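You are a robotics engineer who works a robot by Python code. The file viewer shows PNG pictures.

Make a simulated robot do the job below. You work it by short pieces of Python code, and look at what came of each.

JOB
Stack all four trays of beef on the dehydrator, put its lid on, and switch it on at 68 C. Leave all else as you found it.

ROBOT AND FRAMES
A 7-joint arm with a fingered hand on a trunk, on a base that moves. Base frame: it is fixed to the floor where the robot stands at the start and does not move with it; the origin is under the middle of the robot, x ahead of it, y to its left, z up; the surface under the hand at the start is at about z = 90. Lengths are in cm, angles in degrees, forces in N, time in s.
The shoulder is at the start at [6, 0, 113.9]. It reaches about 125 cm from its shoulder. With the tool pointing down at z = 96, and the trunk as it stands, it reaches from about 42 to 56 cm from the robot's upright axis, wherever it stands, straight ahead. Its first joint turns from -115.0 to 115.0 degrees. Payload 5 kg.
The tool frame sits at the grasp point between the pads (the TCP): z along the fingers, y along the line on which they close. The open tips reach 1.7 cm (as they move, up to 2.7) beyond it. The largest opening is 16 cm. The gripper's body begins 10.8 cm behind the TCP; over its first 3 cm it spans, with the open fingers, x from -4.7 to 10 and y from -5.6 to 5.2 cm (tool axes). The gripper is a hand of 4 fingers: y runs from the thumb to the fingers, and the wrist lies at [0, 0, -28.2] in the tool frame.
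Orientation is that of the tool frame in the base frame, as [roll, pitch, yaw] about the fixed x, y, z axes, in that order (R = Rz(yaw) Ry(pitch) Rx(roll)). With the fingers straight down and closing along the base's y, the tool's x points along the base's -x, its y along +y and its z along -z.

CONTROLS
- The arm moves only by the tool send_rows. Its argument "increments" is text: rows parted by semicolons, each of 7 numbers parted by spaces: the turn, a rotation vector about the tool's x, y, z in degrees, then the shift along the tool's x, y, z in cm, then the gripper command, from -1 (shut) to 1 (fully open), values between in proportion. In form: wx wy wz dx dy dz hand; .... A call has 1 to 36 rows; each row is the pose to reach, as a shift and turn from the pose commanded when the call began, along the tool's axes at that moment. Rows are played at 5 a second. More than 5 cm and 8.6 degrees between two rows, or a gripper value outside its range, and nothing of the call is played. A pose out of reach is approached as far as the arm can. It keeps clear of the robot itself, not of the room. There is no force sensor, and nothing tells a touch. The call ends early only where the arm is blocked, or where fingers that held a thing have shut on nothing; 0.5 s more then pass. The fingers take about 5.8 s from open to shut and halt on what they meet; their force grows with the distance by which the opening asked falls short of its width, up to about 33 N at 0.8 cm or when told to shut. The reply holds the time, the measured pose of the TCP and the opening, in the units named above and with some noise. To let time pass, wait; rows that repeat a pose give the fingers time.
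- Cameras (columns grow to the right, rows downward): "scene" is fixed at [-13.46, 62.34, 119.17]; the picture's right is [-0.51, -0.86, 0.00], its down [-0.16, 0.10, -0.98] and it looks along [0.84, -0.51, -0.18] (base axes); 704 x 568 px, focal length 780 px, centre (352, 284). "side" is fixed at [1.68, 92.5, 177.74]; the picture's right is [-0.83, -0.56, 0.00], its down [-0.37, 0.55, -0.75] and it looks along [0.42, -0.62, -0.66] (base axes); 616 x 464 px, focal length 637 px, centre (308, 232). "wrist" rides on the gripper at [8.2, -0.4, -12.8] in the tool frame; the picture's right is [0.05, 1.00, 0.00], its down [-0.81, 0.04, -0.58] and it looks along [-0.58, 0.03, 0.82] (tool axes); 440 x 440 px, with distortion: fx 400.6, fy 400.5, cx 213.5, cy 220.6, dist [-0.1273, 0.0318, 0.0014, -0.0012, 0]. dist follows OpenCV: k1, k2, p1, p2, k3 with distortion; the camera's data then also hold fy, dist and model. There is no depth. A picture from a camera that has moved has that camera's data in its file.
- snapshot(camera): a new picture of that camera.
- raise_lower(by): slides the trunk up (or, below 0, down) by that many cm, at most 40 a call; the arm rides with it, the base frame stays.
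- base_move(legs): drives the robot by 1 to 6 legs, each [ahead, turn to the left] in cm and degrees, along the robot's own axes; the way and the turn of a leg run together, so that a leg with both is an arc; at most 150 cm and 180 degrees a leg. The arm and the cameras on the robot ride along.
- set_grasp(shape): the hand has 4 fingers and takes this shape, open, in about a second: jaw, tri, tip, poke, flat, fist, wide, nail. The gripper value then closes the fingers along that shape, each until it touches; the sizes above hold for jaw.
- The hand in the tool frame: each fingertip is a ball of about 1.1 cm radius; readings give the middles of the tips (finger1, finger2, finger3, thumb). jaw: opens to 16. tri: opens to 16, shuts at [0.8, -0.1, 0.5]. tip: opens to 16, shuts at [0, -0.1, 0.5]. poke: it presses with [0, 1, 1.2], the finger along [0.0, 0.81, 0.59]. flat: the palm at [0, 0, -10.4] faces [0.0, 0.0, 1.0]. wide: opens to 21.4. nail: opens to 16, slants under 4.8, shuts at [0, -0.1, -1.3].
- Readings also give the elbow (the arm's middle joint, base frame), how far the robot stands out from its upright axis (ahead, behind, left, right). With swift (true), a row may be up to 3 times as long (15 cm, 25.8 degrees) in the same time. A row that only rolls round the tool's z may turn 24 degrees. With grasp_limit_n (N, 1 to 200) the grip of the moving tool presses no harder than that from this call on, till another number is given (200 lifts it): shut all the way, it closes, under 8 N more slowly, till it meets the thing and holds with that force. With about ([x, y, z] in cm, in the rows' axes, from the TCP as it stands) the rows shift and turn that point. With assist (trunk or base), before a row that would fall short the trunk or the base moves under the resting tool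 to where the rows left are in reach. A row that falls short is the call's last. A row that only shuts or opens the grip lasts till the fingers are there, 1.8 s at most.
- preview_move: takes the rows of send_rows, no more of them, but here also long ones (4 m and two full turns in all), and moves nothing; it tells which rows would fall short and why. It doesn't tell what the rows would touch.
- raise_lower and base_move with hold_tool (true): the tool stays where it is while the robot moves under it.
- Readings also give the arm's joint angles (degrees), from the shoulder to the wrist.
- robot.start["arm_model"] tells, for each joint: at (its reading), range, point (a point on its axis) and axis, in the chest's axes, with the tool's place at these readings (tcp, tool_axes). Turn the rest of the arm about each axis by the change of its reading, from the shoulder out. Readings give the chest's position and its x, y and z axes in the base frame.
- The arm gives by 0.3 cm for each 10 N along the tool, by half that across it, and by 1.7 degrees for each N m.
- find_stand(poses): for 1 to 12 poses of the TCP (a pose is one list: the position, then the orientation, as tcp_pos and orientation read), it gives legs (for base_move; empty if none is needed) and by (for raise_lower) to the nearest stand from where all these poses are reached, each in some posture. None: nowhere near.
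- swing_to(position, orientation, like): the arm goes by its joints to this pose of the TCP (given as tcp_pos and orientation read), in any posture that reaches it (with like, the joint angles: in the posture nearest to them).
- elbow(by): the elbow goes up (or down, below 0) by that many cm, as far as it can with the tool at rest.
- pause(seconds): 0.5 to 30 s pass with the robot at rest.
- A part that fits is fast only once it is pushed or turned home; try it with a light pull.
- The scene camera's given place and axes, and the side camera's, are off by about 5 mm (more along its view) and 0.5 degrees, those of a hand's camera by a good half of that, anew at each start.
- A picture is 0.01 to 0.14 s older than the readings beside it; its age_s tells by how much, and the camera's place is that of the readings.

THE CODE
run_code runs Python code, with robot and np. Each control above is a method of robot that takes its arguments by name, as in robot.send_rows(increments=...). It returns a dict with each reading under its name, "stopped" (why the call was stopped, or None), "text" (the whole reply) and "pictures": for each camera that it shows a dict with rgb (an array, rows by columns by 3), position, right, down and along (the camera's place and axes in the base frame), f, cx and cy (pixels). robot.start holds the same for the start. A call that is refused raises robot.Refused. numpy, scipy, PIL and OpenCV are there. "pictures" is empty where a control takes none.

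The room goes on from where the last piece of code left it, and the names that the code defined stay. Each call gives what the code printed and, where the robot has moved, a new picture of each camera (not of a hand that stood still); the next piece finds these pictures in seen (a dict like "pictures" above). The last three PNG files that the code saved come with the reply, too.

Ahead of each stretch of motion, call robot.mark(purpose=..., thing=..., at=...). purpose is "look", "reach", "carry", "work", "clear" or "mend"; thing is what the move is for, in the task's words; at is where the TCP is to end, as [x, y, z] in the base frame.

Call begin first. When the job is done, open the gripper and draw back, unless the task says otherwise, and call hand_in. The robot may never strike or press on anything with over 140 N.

Request:
begin()

```text
The code runs in /workdir/runs/start0.
time_s: 0.0
tcp_pos: [69.14, 25.18, 116.9]
orientation: [-179.9, 0.1, 180.0]
grip_width: 16.02
shape: jaw
fingertips: [[3.01, 9.02, 0.7], [-0.06, 9.05, 0.72], [-3.02, 9.01, 0.68], [0.02, -9.15, 0.39]]
joint angles: [-7.8, 24.2, 18.9, 88.6, -8.3, 68.6, -61.8]
elbow: [29.78, 4.81, 157.71]
trunk travel left (down, up): [-49.4, 49.6]
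robot x, y, heading: [-0.19, -0.25, -0.2]
stands out: [75.4, 31.0, 38.9, 35.0]
chest position: [-0.01, 0.02, 114.09]
chest axes: [[1.0, 0.0, -0.0001], [0.0, 1.0, -0.0002], [0.0001, 0.0002, 1.0]]
at 0 s; pictures: scene, wrist, side
```

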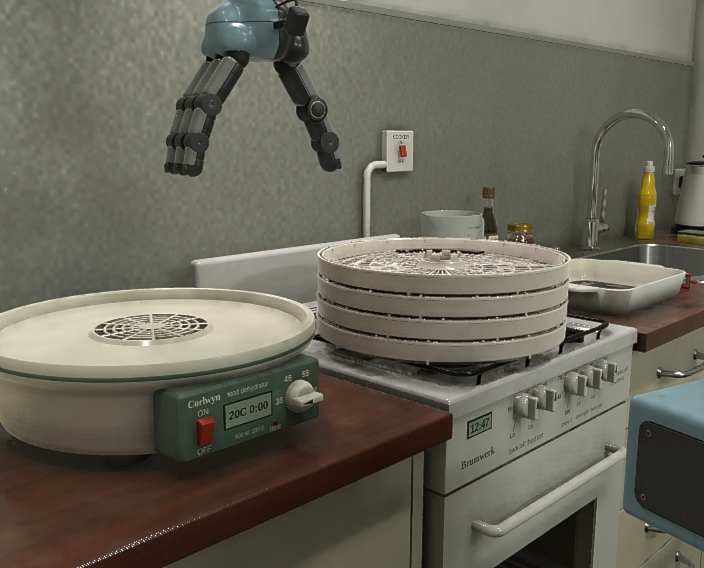

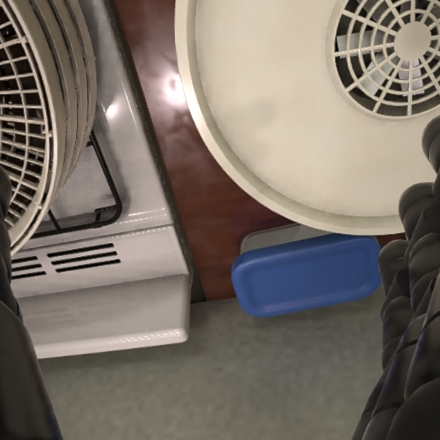

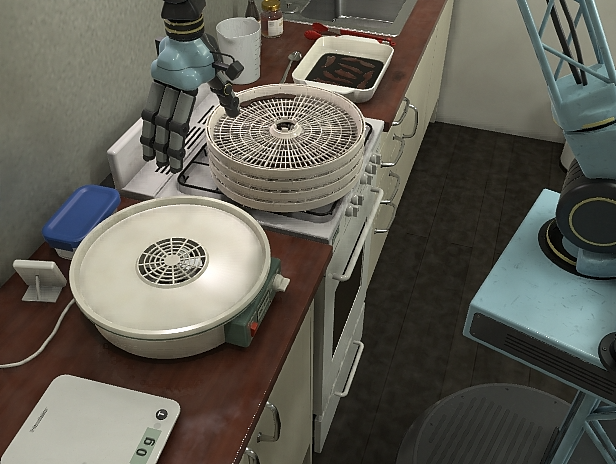

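```python
import cv2, json
from PIL import Image
s=robot.start
for k,v in s.items():
    if k not in('pictures',): print(k,':',v)
P=s['pictures']
for k,v in P.items():
    print(k,{a:b for a,b in v.items() if a!='rgb'})
    Image.fromarray(v['rgb']).resize((v['rgb'].shape[1]*2,v['rgb'].shape[0]*2),Image.LANCZOS).save(k+'0.png')
```

```text
stopped : None
text : time_s: 0.0
tcp_pos: [69.14, 25.18, 116.9]
orientation: [-179.9, 0.1, 180.0]
grip_width: 16.02
shape: jaw
fingertips: [[3.01, 9.02, 0.7], [-0.06, 9.05, 0.72], [-3.02, 9.01, 0.68], [0.02, -9.15, 0.39]]
joint angles: [-7.8, 24.2, 18.9, 88.6, -8.3, 68.6, -61.8]
elbow: [29.78, 4.81, 157.71]
trunk travel left (down, up): [-49.4, 49.6]
robot x, y, heading: [-0.19, -0.25, -0.2]
stands out: [75.4, 31.0, 38.9, 35.0]
chest position: [-0.01, 0.02, 114.09]
chest axes: [[1.0, 0.0, -0.0001], [0.0, 1.0, -0.0002], [0.0001, 0.0002, 1.0]]
time_s : 0.0
tcp_pos : [69.14, 25.18, 116.9]
orientation : [-179.9, 0.1, 180.0]
grip_width : 16.02
shape : jaw
fingertips : [[3.01, 9.02, 0.7], [-0.06, 9.05, 0.72], [-3.02, 9.01, 0.68], [0.02, -9.15, 0.39]]
joint angles : [-7.8, 24.2, 18.9, 88.6, -8.3, 68.6, -61.8]
elbow : [29.78, 4.81, 157.71]
trunk travel left (down, up) : [-49.4, 49.6]
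robot x, y, heading : [-0.19, -0.25, -0.2]
stands out : [75.4, 31.0, 38.9, 35.0]
chest position : [-0.01, 0.02, 114.09]
chest axes : [[1.0, 0.0, -0.0001], [0.0, 1.0, -0.0002], [0.0001, 0.0002, 1.0]]
arm_model : {'at': [-7.85, 24.16, 18.91, 88.58, -8.25, 68.6, -61.78], 'range': [[-112.0, 112.0], [-18.0, 155.0], [-147.0, 147.0], [2.0, 147.0], [-164.0, 164.0], [-115.0, 115.0], [-172.0, 172.0]], 'point': [[5.99, -0.02, -9.99], [5.99, -0.02, 0.01], [12.06, 0.82, 13.67], [29.73, 4.66, 43.88], [43.5, 11.35, 42.49], [69.21, 25.14, 31.07], [69.22, 25.13, 24.07]], 'axis': [[0.0001, 0.0002, -1.0], [-0.1365, 0.9906, 0.0001], [0.4055, 0.0558, 0.9124], [-0.4221, 0.8968, 0.1328], [0.8206, 0.4402, -0.3645], [-0.473, 0.8811, -0.0009], [0.0008, -0.0006, -1.0]], 'slides': [False, False, False, False, False, False, False], 'tcp': [69.24, 25.12, 2.9], 'tool_axes': [[-1.0, -0.0001, -0.0008], [-0.0001, 1.0, -0.0006], [0.0008, -0.0006, -1.0]]}
scene {'position': array([-13.46,  62.34, 119.17]), 'right': array([-0.5145, -0.8575,  0.    ]), 'down': array([-0.1585,  0.0951, -0.9828]), 'along': array([ 0.8427, -0.5056, -0.1848]), 'f': 780.3, 'cx': 352.0, 'cy': 284.0, 'age_s': 0.098}
wrist {'position': array([ 61.11,  24.88, 129.56]), 'right': array([-5.210e-02,  9.987e-01, -7.000e-04]), 'down': array([0.8151, 0.0429, 0.5777]), 'along': array([ 0.5769,  0.0294, -0.8162]), 'f': 400.6, 'cx': 213.5, 'cy': 220.6, 'fy': 400.5, 'dist': array([-0.1273,  0.0318,  0.0014, -0.0012,  0.    ]), 'model': 'radial', 'age_s': 0.037}
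side {'position': array([  1.68,  92.5 , 177.74]), 'right': array([-0.8298, -0.558 ,  0.    ]), 'down': array([-0.3701,  0.5504, -0.7484]), 'along': array([ 0.4176, -0.621 , -0.6632]), 'f': 637.4, 'cx': 308.0, 'cy': 232.0, 'age_s': 0.07}
at 0 s; pictures: scene0.png, wrist0.png, side0.png
```

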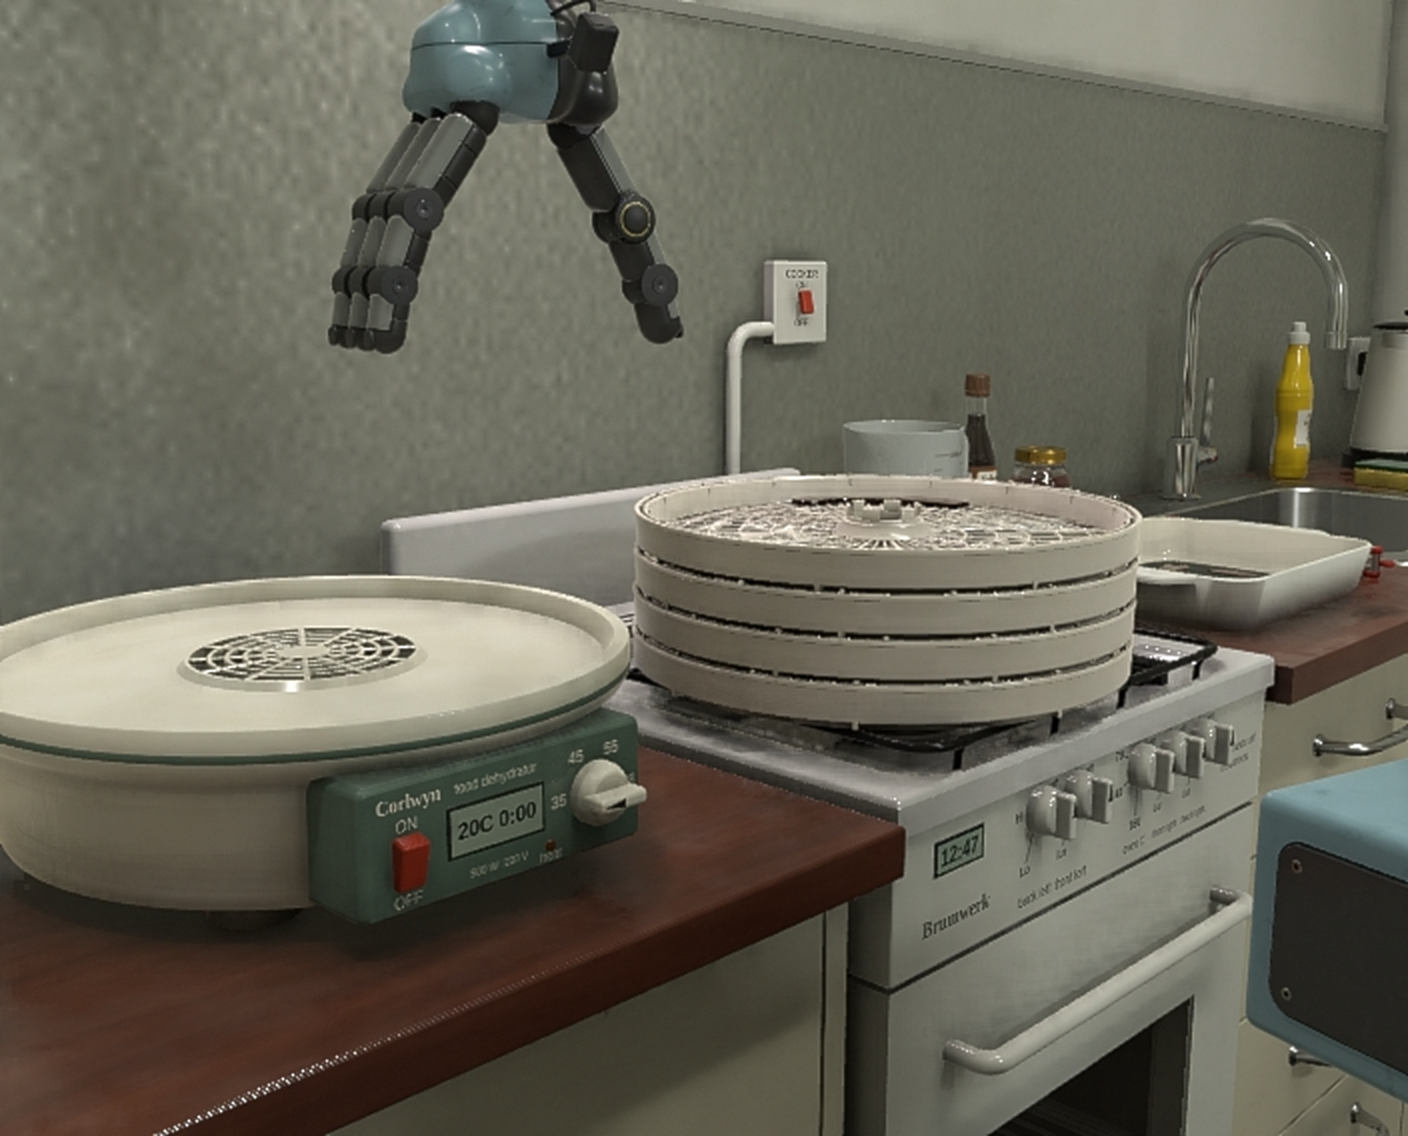

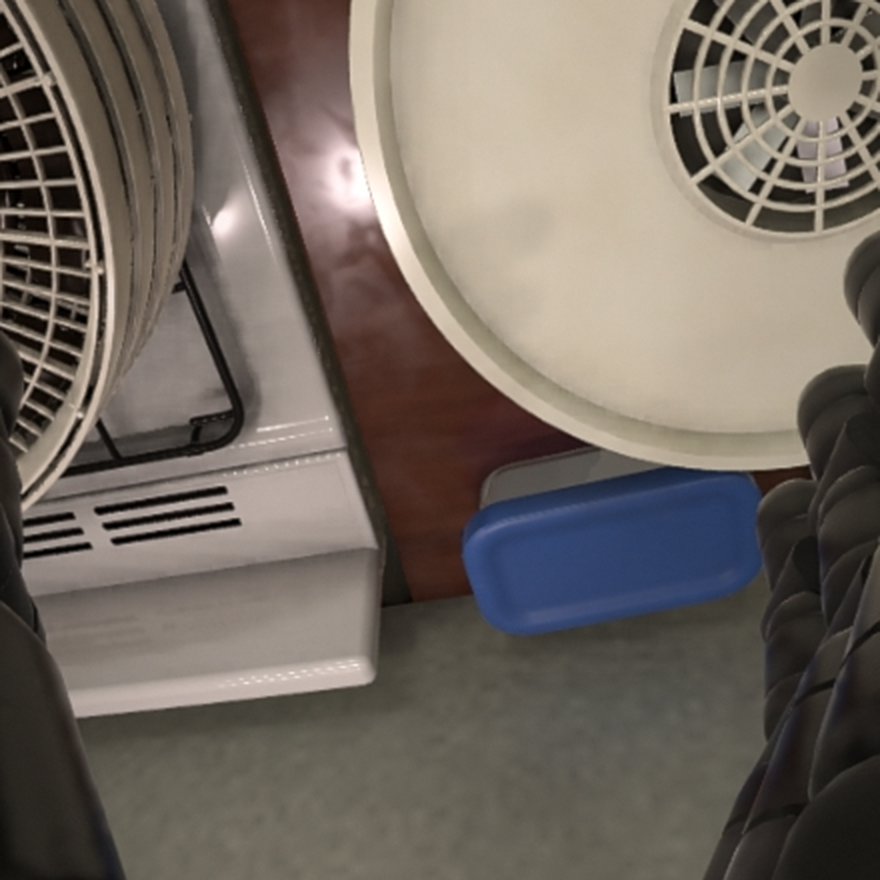

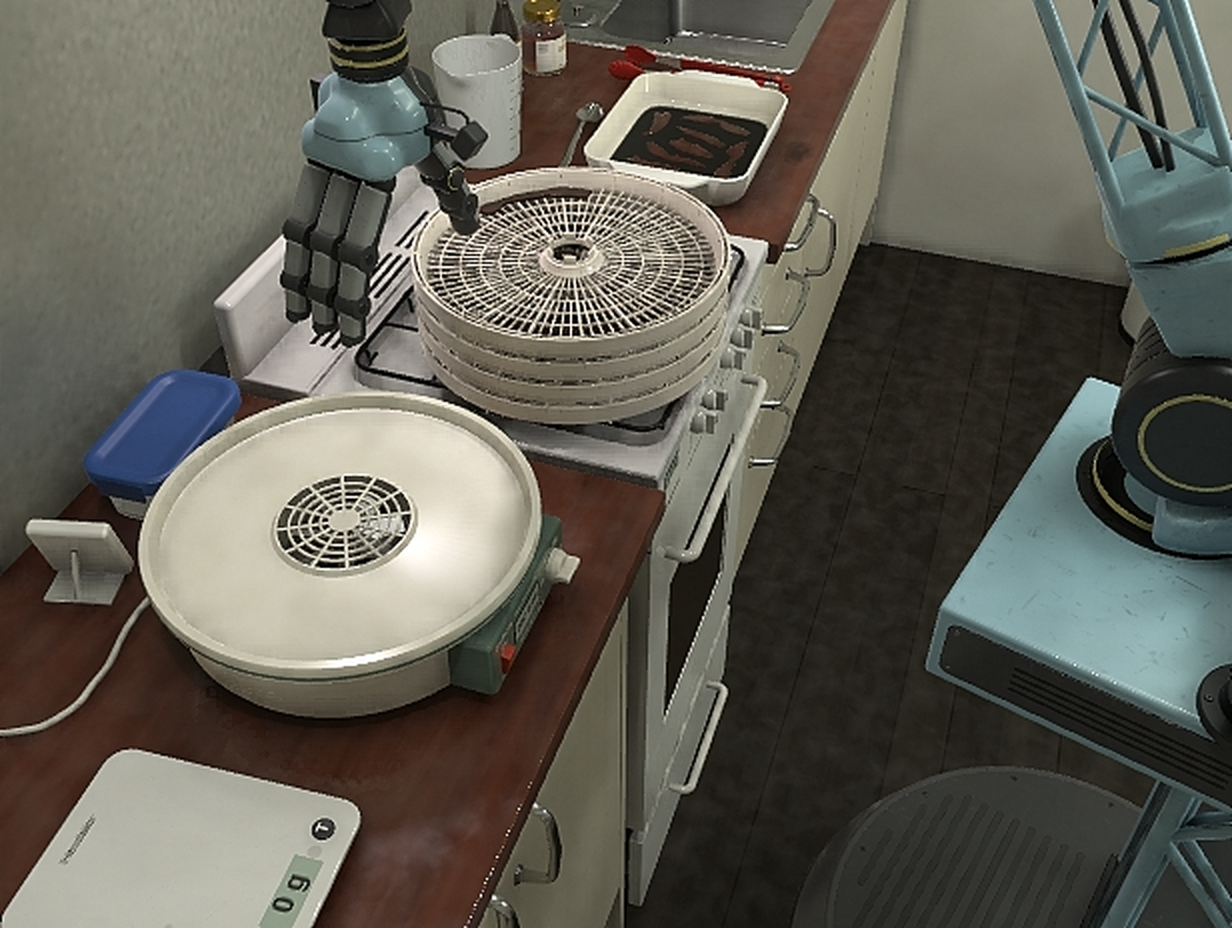

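```python
def crop(pic,box,sc,name):
    im=Image.fromarray(pic['rgb']).crop(box)
    im=im.resize((im.width*sc,im.height*sc),Image.BICUBIC); im.save(name)
def avg(cam,n=6):
    ps=[robot.snapshot(camera=cam)['pictures'][cam] for i in range(n)]
    p=dict(ps[-1]); p['rgb']=np.clip(np.mean([q['rgb'].astype(float) for q in ps],0),0,255).astype(np.uint8); return p
sc0=avg('scene'); sd0=avg('side'); wr0=avg('wrist')
crop(sd0,(190,65,390,230),6,'a.png')
crop(sc0,(300,220,590,380),5,'b.png')
crop(sc0,(140,330,350,480),6,'c.png')
```

```text
at 0 s; pictures: a.png, b.png, c.png
```

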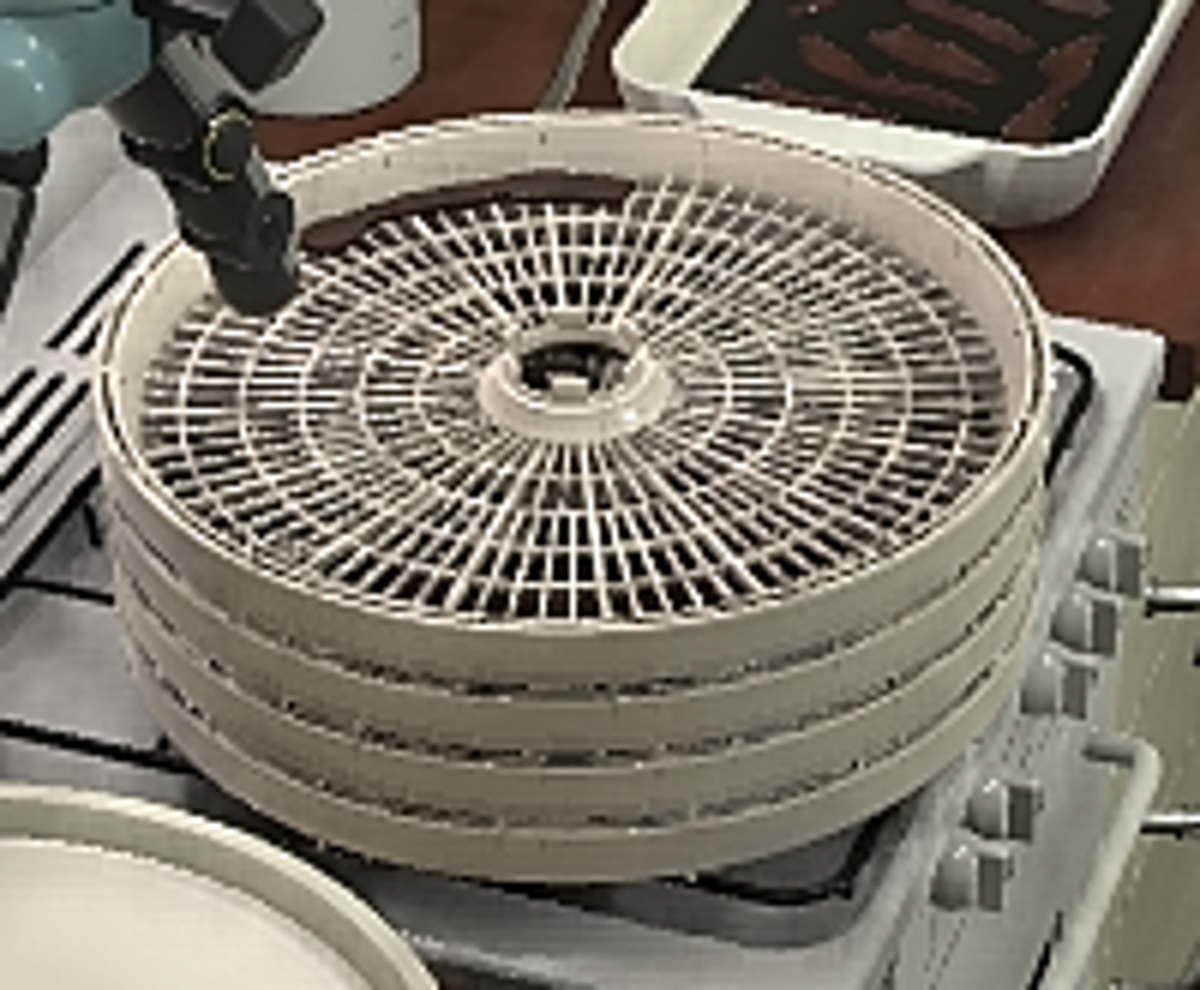

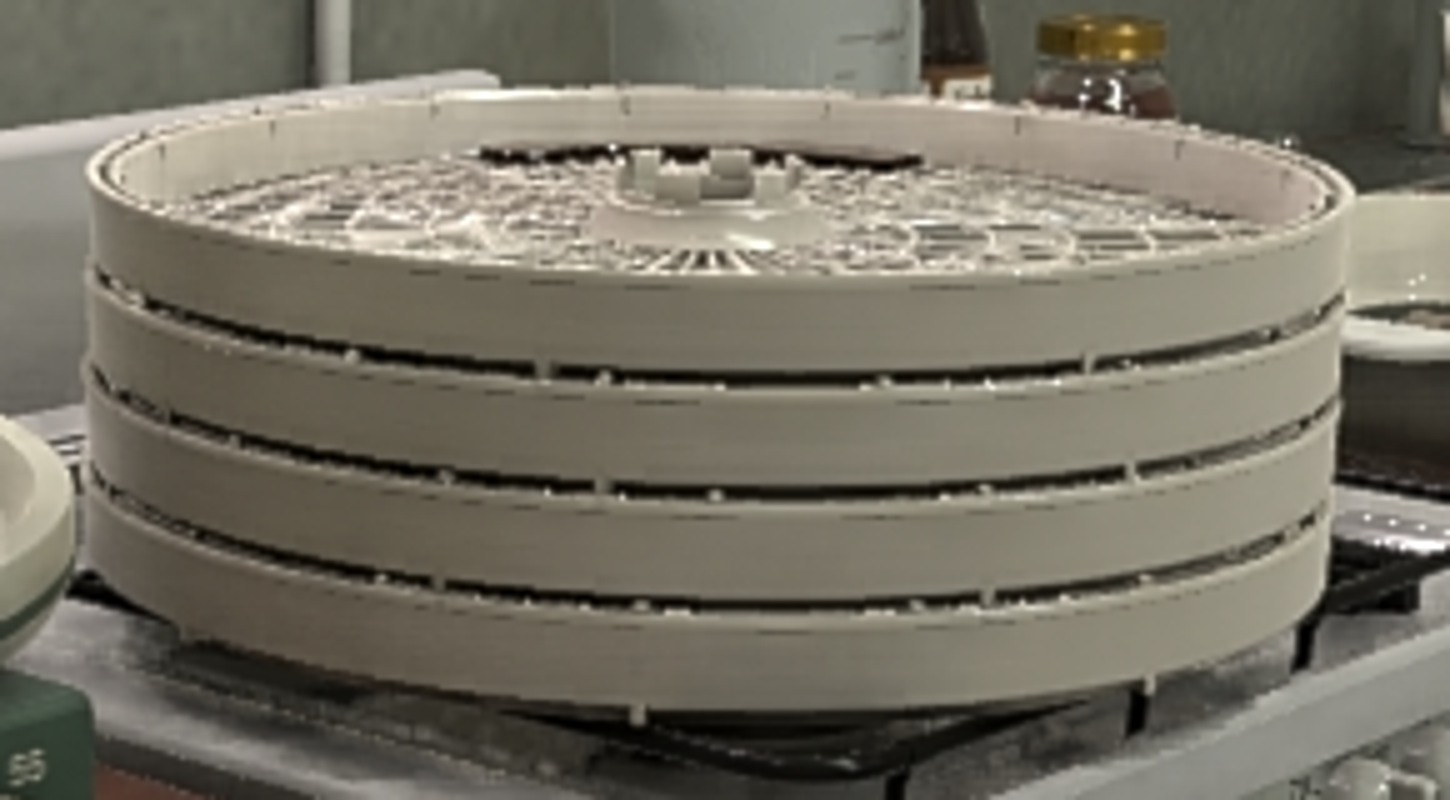

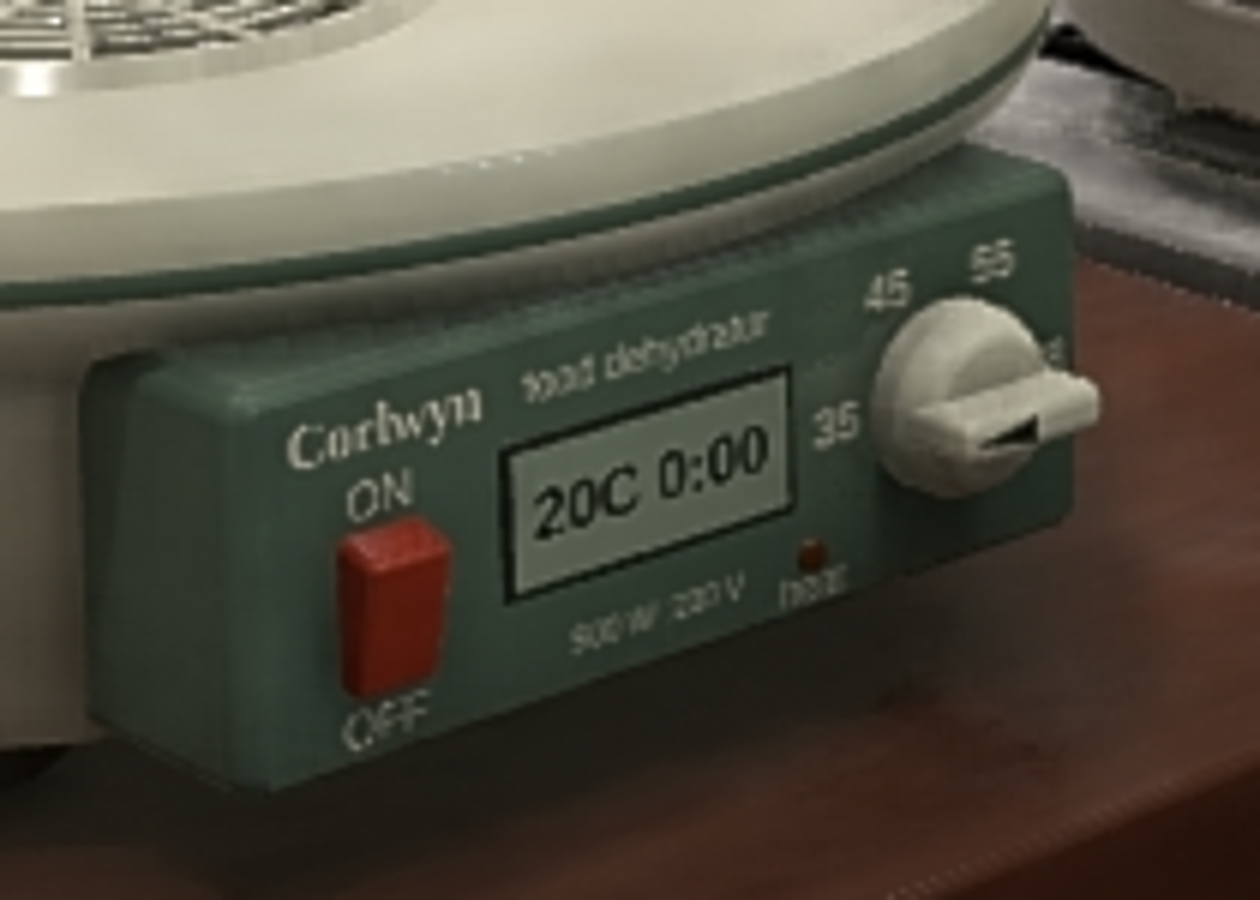

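```python
from scipy.optimize import least_squares
from scipy.spatial.transform import Rotation as Rot
def proj(p,X):
    X=np.atleast_2d(np.array(X,float))-p['position']
    x=X@p['right']/(X@p['along']); y=X@p['down']/(X@p['along'])
    if 'dist' in p:
        k1,k2,p1,p2,k3=p['dist']; r2=x*x+y*y; g=1+k1*r2+k2*r2*r2+k3*r2**3
        x,y=x*g+2*p1*x*y+p2*(r2+2*x*x), y*g+p1*(r2+2*y*y)+2*p2*x*y
    return np.c_[p['cx']+p['f']*x,p['cy']+p.get('fy',p['f'])*y]
def ray(p,uv):
    uv=np.atleast_2d(np.array(uv,float))
    if 'dist' in p:
        K=np.array([[p['f'],0,p['cx']],[0,p['fy'],p['cy']],[0,0,1]])
        xy=cv2.undistortPointsIter(uv.reshape(-1,1,2),K,np.array(p['dist']),None,None,(3,50,1e-9)).reshape(-1,2)
    else: xy=(uv-[p['cx'],p['cy']])/p['f']
    d=xy[:,:1]*p['right']+xy[:,1:]*p['down']+p['along']
    return d/np.linalg.norm(d,axis=1)[:,None]
def onz(p,uv,z):
    d=ray(p,uv); return p['position']+d*((z-p['position'][2])/d[:,2])[:,None]
def tri(*obs):
    A=np.zeros((3,3)); b=np.zeros(3)
    for p,uv in obs:
        d=ray(p,uv)[0]; M=np.eye(3)-np.outer(d,d); A+=M; b+=M@p['position']
    X=np.linalg.solve(A,b)
    return X,[np.round(proj(p,X)[0]-uv,1) for p,uv in obs]
def circ(c,r,z,n=180):
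    t=np.linspace(0,2*np.pi,n); return np.c_[c[0]+r*np.cos(t),c[1]+r*np.sin(t),np.full(n,z)]
def cdist(p,uv,c,r,z):
    q=proj(p,circ(c,r,z,3000)); uv=np.atleast_2d(uv)
    return np.min(np.linalg.norm(uv[:,None]-q[None],axis=2),axis=1)
def un(pts,box,sc): return (np.array(pts,float)+0.5)/sc-0.5+np.array(box[:2])
np.set_printoptions(precision=2,suppress=True)
# tray top outer rim
a=un([(100,375),(1052,360),(570,112),(570,632),(200,535),(900,562),(400,135),(850,152),(1000,255),(1010,470)],(190,65),6)
b=un([(85,175),(1355,205),(700,86),(750,279),(400,256),(1100,266),(300,108),(1100,112)],(300,220),5)
f=lambda v:np.r_[cdist(sd0,a,v[:2],v[2],v[3]),cdist(sc0,b,v[:2],v[2],v[3])]
r=least_squares(f,[65,-5,16,104]); print('tray',r.x,r.fun)
print('hub',tri((sd0,un([(575,365)],(190,65),6)[0]),(sc0,un([(712,162)],(300,220),5)[0])))
a2=un([(139,550),(541,505),(350,392),(340,668),(200,628),(480,612),(220,425),(480,425)],(0,0),2)
b2=un([(630,635),(330,575),(100,592),(550,590),(250,733),(0,722),(500,703)],(0,0),2)
w2=un([(349,50),(370,200),(450,345),(600,448),(740,470)],(0,0),2)
f=lambda v:np.r_[cdist(sd0,a2,v[:2],v[2],v[3]),cdist(sc0,b2,v[:2],v[2],v[3]),cdist(wr0,w2,v[:2],v[2],v[3])]
r=least_squares(f,[65,35,16,99]); print('base',r.x,r.fun)
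print('fan',tri((sd0,[172,260]),(sc0,[151,326]),(wr0,[413,40])))
print('knob tip',tri((sd0,[287,285]),(sc0,un([(1035,425)],(140,330),6)[0])))
print('rocker',tri((sd0,[254.5,328]),(sc0,un([(405,620)],(140,330),6)[0])))
print('counter corner',tri((sd0,[331.5,246]),(sc0,[452,413.5])))
print(onz(sd0,[[331.5,246],[236,462],[386,122],[0,285],[107,180],[30,435],[65,375],[179,402],[0,365]],90))
print(onz(sc0,[[452,413.5],[80,567]],90))
```

```text
tray [ 72.84  -4.29  17.46 103.21] [1.78 0.09 0.59 0.2  1.39 0.52 0.04 1.14 0.53 0.46 1.63 0.29 0.63 0.81
 0.04 0.53 0.3  0.28]
hub (array([ 71.88,  -3.28, 103.51]), [array([ 0.4, -0.3]), array([-0.7,  0.3])])
base [ 65.78  39.35  16.94 100.49] [2.8  0.2  3.76 1.75 7.33 2.58 7.51 0.88 1.77 0.84 4.44 0.54 1.95 5.9
 2.03 0.47 0.8  1.39 1.42 1.57]
fan (array([ 65.66,  39.43, 100.01]), [array([1.5, 2.3]), array([ 0.1, -2.8]), array([-1.,  4.])])
knob tip (array([49.06, 29.04, 94.74]), [array([-0.8,  0.9]), array([ 1.8, -1.2])])
rocker (array([48.21, 39.8 , 94.  ]), [array([-1. ,  1.3]), array([ 2.6, -1.9])])
counter corner (array([50.98, 10.74, 89.33]), [array([-0.4,  0.3]), array([ 0.8, -0.5])])
[[ 50.59  11.23  90.  ]
 [ 37.2   58.71  90.  ]
 [ 64.1  -36.35  90.  ]
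 [ 96.96  55.54  90.  ]
 [105.06  21.11  90.  ]
 [ 66.07  72.81  90.  ]
 [ 70.4   62.43  90.  ]
 [ 51.19  55.76  90.  ]
 [ 81.07  67.17  90.  ]]
[[49.46 12.06 90.  ]
 [38.52 53.06 90.  ]]
at 0 s; pictures: none, as the robot has not moved
```

```python
from scipy.spatial.transform import Slerp
from scipy.interpolate import CubicSpline, PchipInterpolator
def RR(o): return Rot.from_euler('xyz',o,degrees=True)
def state(n=4):
    rs=[robot.snapshot(camera='wrist') for i in range(n)]
    return rs
r=robot.snapshot(camera='wrist'); print(r['text']); print(r.keys())
def rows_from(p0,R0,poses):
    out=[]
    for p,R,g in poses:
        w=(R0.inv()*R).as_rotvec(degrees=True); d=R0.inv().apply(np.array(p)-p0)
        out.append(' '.join('%.3f'%x for x in [*w,*d,g]))
    return '; '.join(out)
p0=np.array(s['tcp_pos']);R0=RR(s['orientation'])
D=RR([180,0,180])
print(robot.preview_move(increments=rows_from(p0,R0,[([72,-3.5,114],D,0),([72,-3.5,104],D,0),([72,-3.5,116],D,0),([65.7,39.4,116],D,0),([65.7,39.4,102],D,0),([72,-3.5,116],D,0),([72,-3.5,96],D,0)]))['text'])
crop(sc0,(150,0,360,190),6,'a.png')
crop(sd0,(130,20,260,185),7,'b.png')
crop(wr0,(0,0,130,270),5,'c.png')
T=p0+R0.apply(s['fingertips']); print(T); print((proj(sc0,T)-[150,0]+.5)*6); print((proj(sd0,T)-[130,20]+.5)*7)
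```

```text
taken
dict_keys(['stopped', 'text', 'taken', 'pictures'])
every row is in reach
fingertips at the last pose, as now bent (base frame): [[69.1, 5.5, 95.2], [72.1, 5.5, 95.2], [75.1, 5.5, 95.2], [72.1, -12.7, 95.5]]
[[ 66.13  34.2  116.18]
 [ 69.2   34.23 116.16]
 [ 72.16  34.19 116.21]
 [ 69.12  16.03 116.53]]
[[ 253.01 1000.5 ]
 [ 193.33  996.02]
 [ 142.61  988.65]
 [1075.97  961.14]]
[[ 350.27 1063.84]
 [ 252.41 1021.95]
 [ 161.93  979.07]
 [ 739.35  672.41]]
at 0 s; pictures: scene, wrist, side, a.png, b.png, c.png
```

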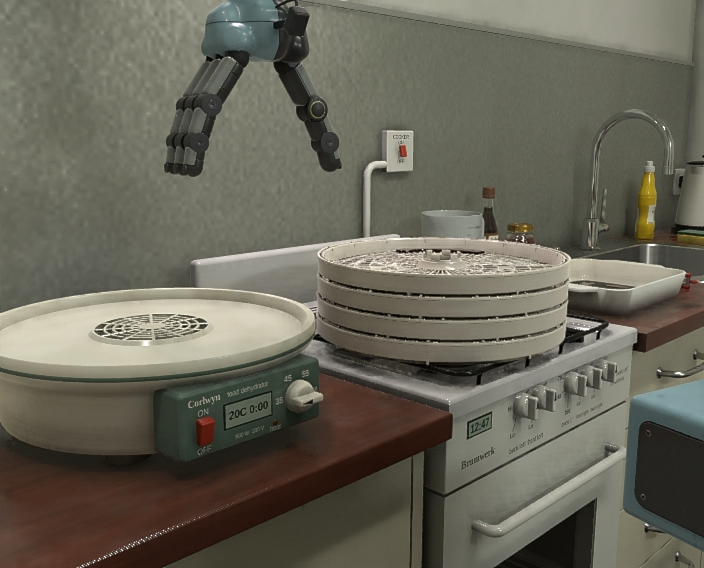

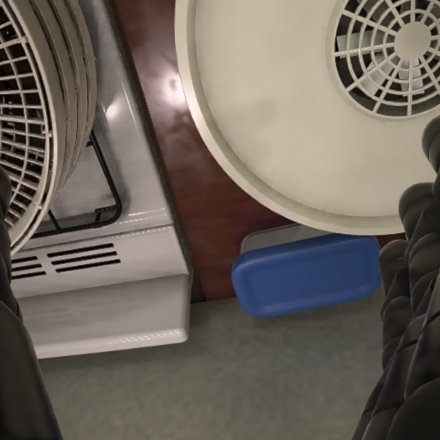

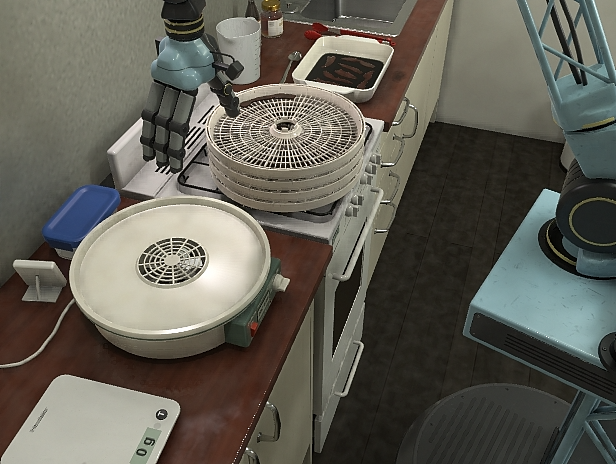

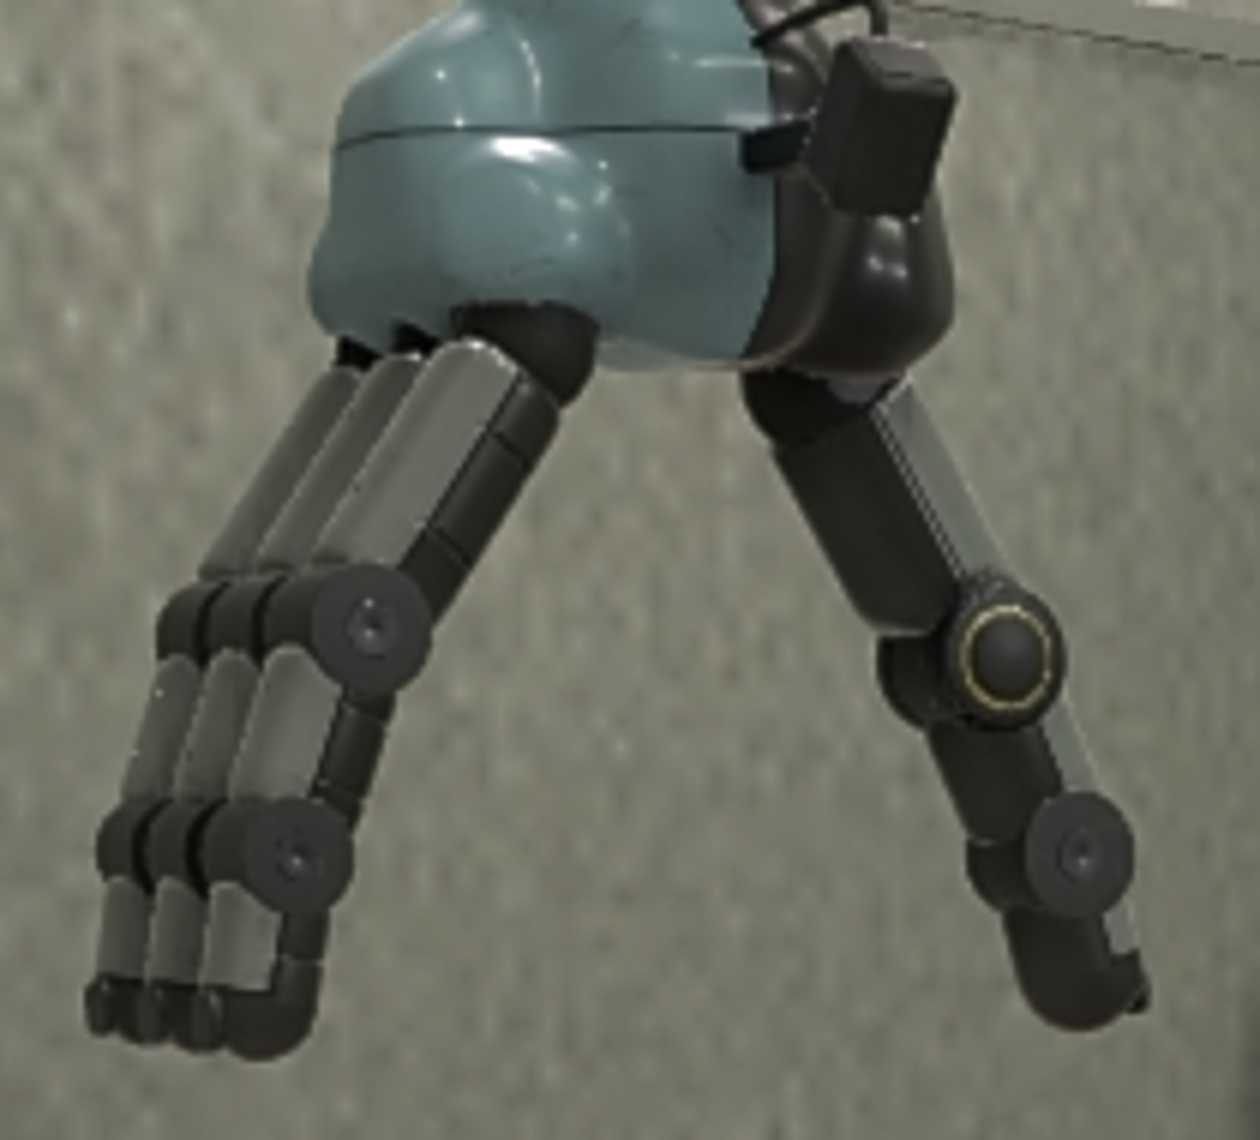

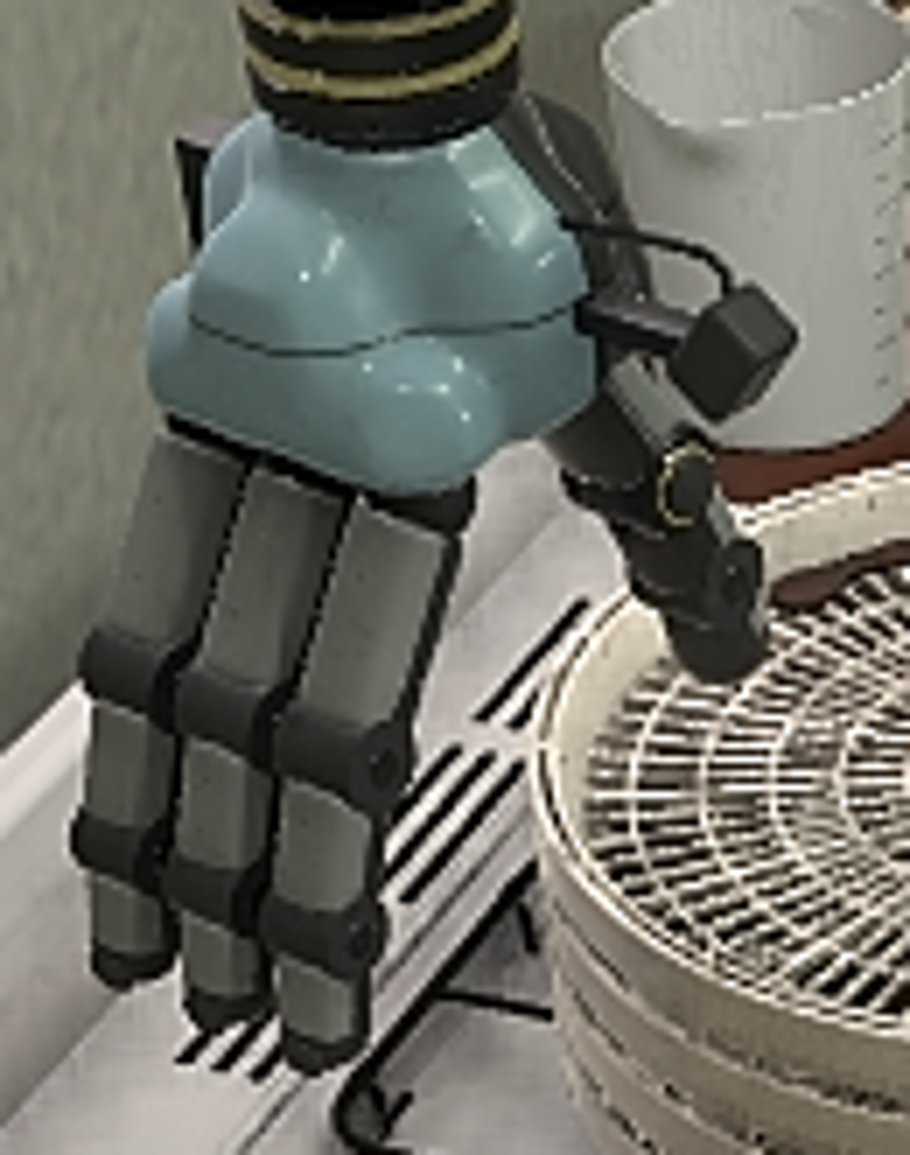

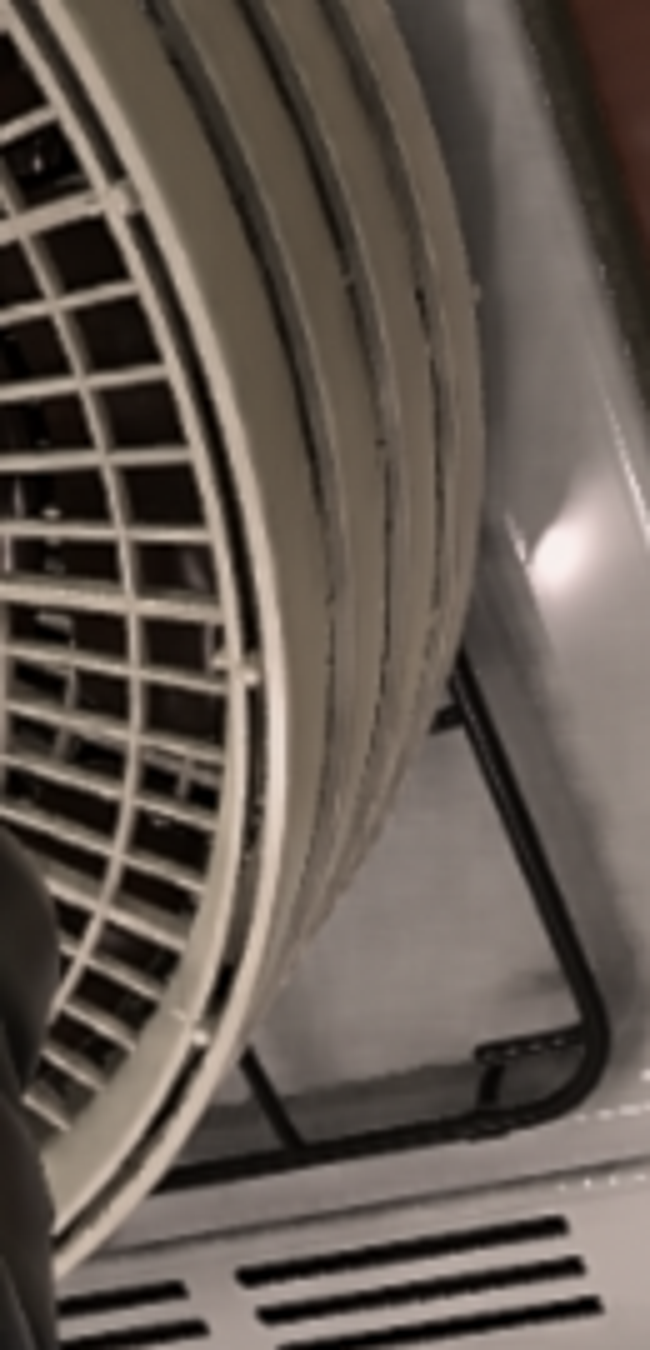

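```python
cur={'p':p0.copy(),'R':R0,'g':1.0}; last=s; LOG=[]
def G(w): return float(np.clip(w/8-1,-1,1))
def plan(wps,vmax=3.6,wmax=7.0,nmin=3,gfrac=0.7):
    # wps: list of (pos,Rot,grip); smooth path through them from the commanded pose
    ps=np.array([cur['p']]+[np.array(w[0],float) for w in wps]); Rs=Rot.concatenate([cur['R']]+[w[1] for w in wps]); gs=[cur['g']]+[w[2] for w in wps]
    seg=[max(np.linalg.norm(ps[i+1]-ps[i])/vmax,np.degrees((Rs[i].inv()*Rs[i+1]).magnitude())/wmax,1e-3) for i in range(len(wps))]
    u=np.r_[0,np.cumsum(seg)]; P_=PchipInterpolator(u,ps); S_=Slerp(u,Rs)
    n=int(max(nmin,np.ceil(u[-1])+3))
    k=np.arange(n)+0.5; v=np.minimum(1,np.minimum(k,n-k)/3.0); t=np.minimum(np.cumsum(v)/v.sum()*u[-1],u[-1])
    return [(P_(x),S_(x),float(np.interp(x,u,gs))) for x in t]
def show(r):
    print('t',r['time_s'],'pos',r['tcp_pos'],'ori',r['orientation'],'w',r['grip_width'],'stopped',r['stopped']); print(' tips',r['fingertips'],'\n q',r['joint angles'],'elbow',r['elbow'],'chest',r['chest position'])
def send(poses,**kw):
    global last
    r=robot.send_rows(increments=rows_from(cur['p'],cur['R'],poses),**kw); last=r; LOG.append(r)
    cur.update(p=np.array(poses[-1][0],float),R=poses[-1][1],g=poses[-1][2])
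    show(r); e=np.array(r['tcp_pos'])-cur['p']; print(' err',e,(RR(r['orientation'])*cur['R'].inv()).as_rotvec(degrees=True))
    if r['stopped'] or np.linalg.norm(e)>1.2: print(r['text'])
    return r
def go(wps,vmax=3.6,wmax=7.0,nmin=3,**kw): return send(plan(wps,vmax,wmax,nmin),**kw)
def prev(wps): print(robot.preview_move(increments=rows_from(cur['p'],cur['R'],wps))['text'])
def avg(cam,n=5):
    ps=[robot.snapshot(camera=cam)['pictures'][cam] for i in range(n)]
    p=dict(ps[-1]); p['rgb']=np.clip(np.mean([q['rgb'].astype(float) for q in ps],0),0,255).astype(np.uint8)
    for k in('position','right','down','along'): p[k]=np.mean([q[k] for q in ps],0)
    return p
robot.mark(purpose='reach',thing='top tray of beef',at=[72,-3.5,114])
r=go([([72,-3.5,114],D,G(8.5))],nmin=13)
wr1=avg('wrist'); sc1=avg('scene'); sd1=avg('side')
crop(wr1,(0,0,440,440),3,'a.png'); crop(wr1,(140,20,300,180),7,'b.png')
```

```text
t 3.1 pos [72.05, -3.65, 113.85] ori [-180.0, 0.1, 180.0] w 8.61 stopped None
 tips [[2.98, 5.27, 0.63], [-0.01, 5.25, 0.62], [-2.96, 5.3, 0.65], [-0.02, -5.57, 0.39]] 
 q [13.6, 22.7, 13.8, 94.0, -5.9, 64.0, -88.3] elbow [28.55, -4.46, 158.25] chest [0.0, 0.01, 114.09]
 err [ 0.05 -0.15 -0.15] [-0.  -0.1 -0. ]
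at 3 s; pictures: scene, wrist, side, a.png, b.png
```

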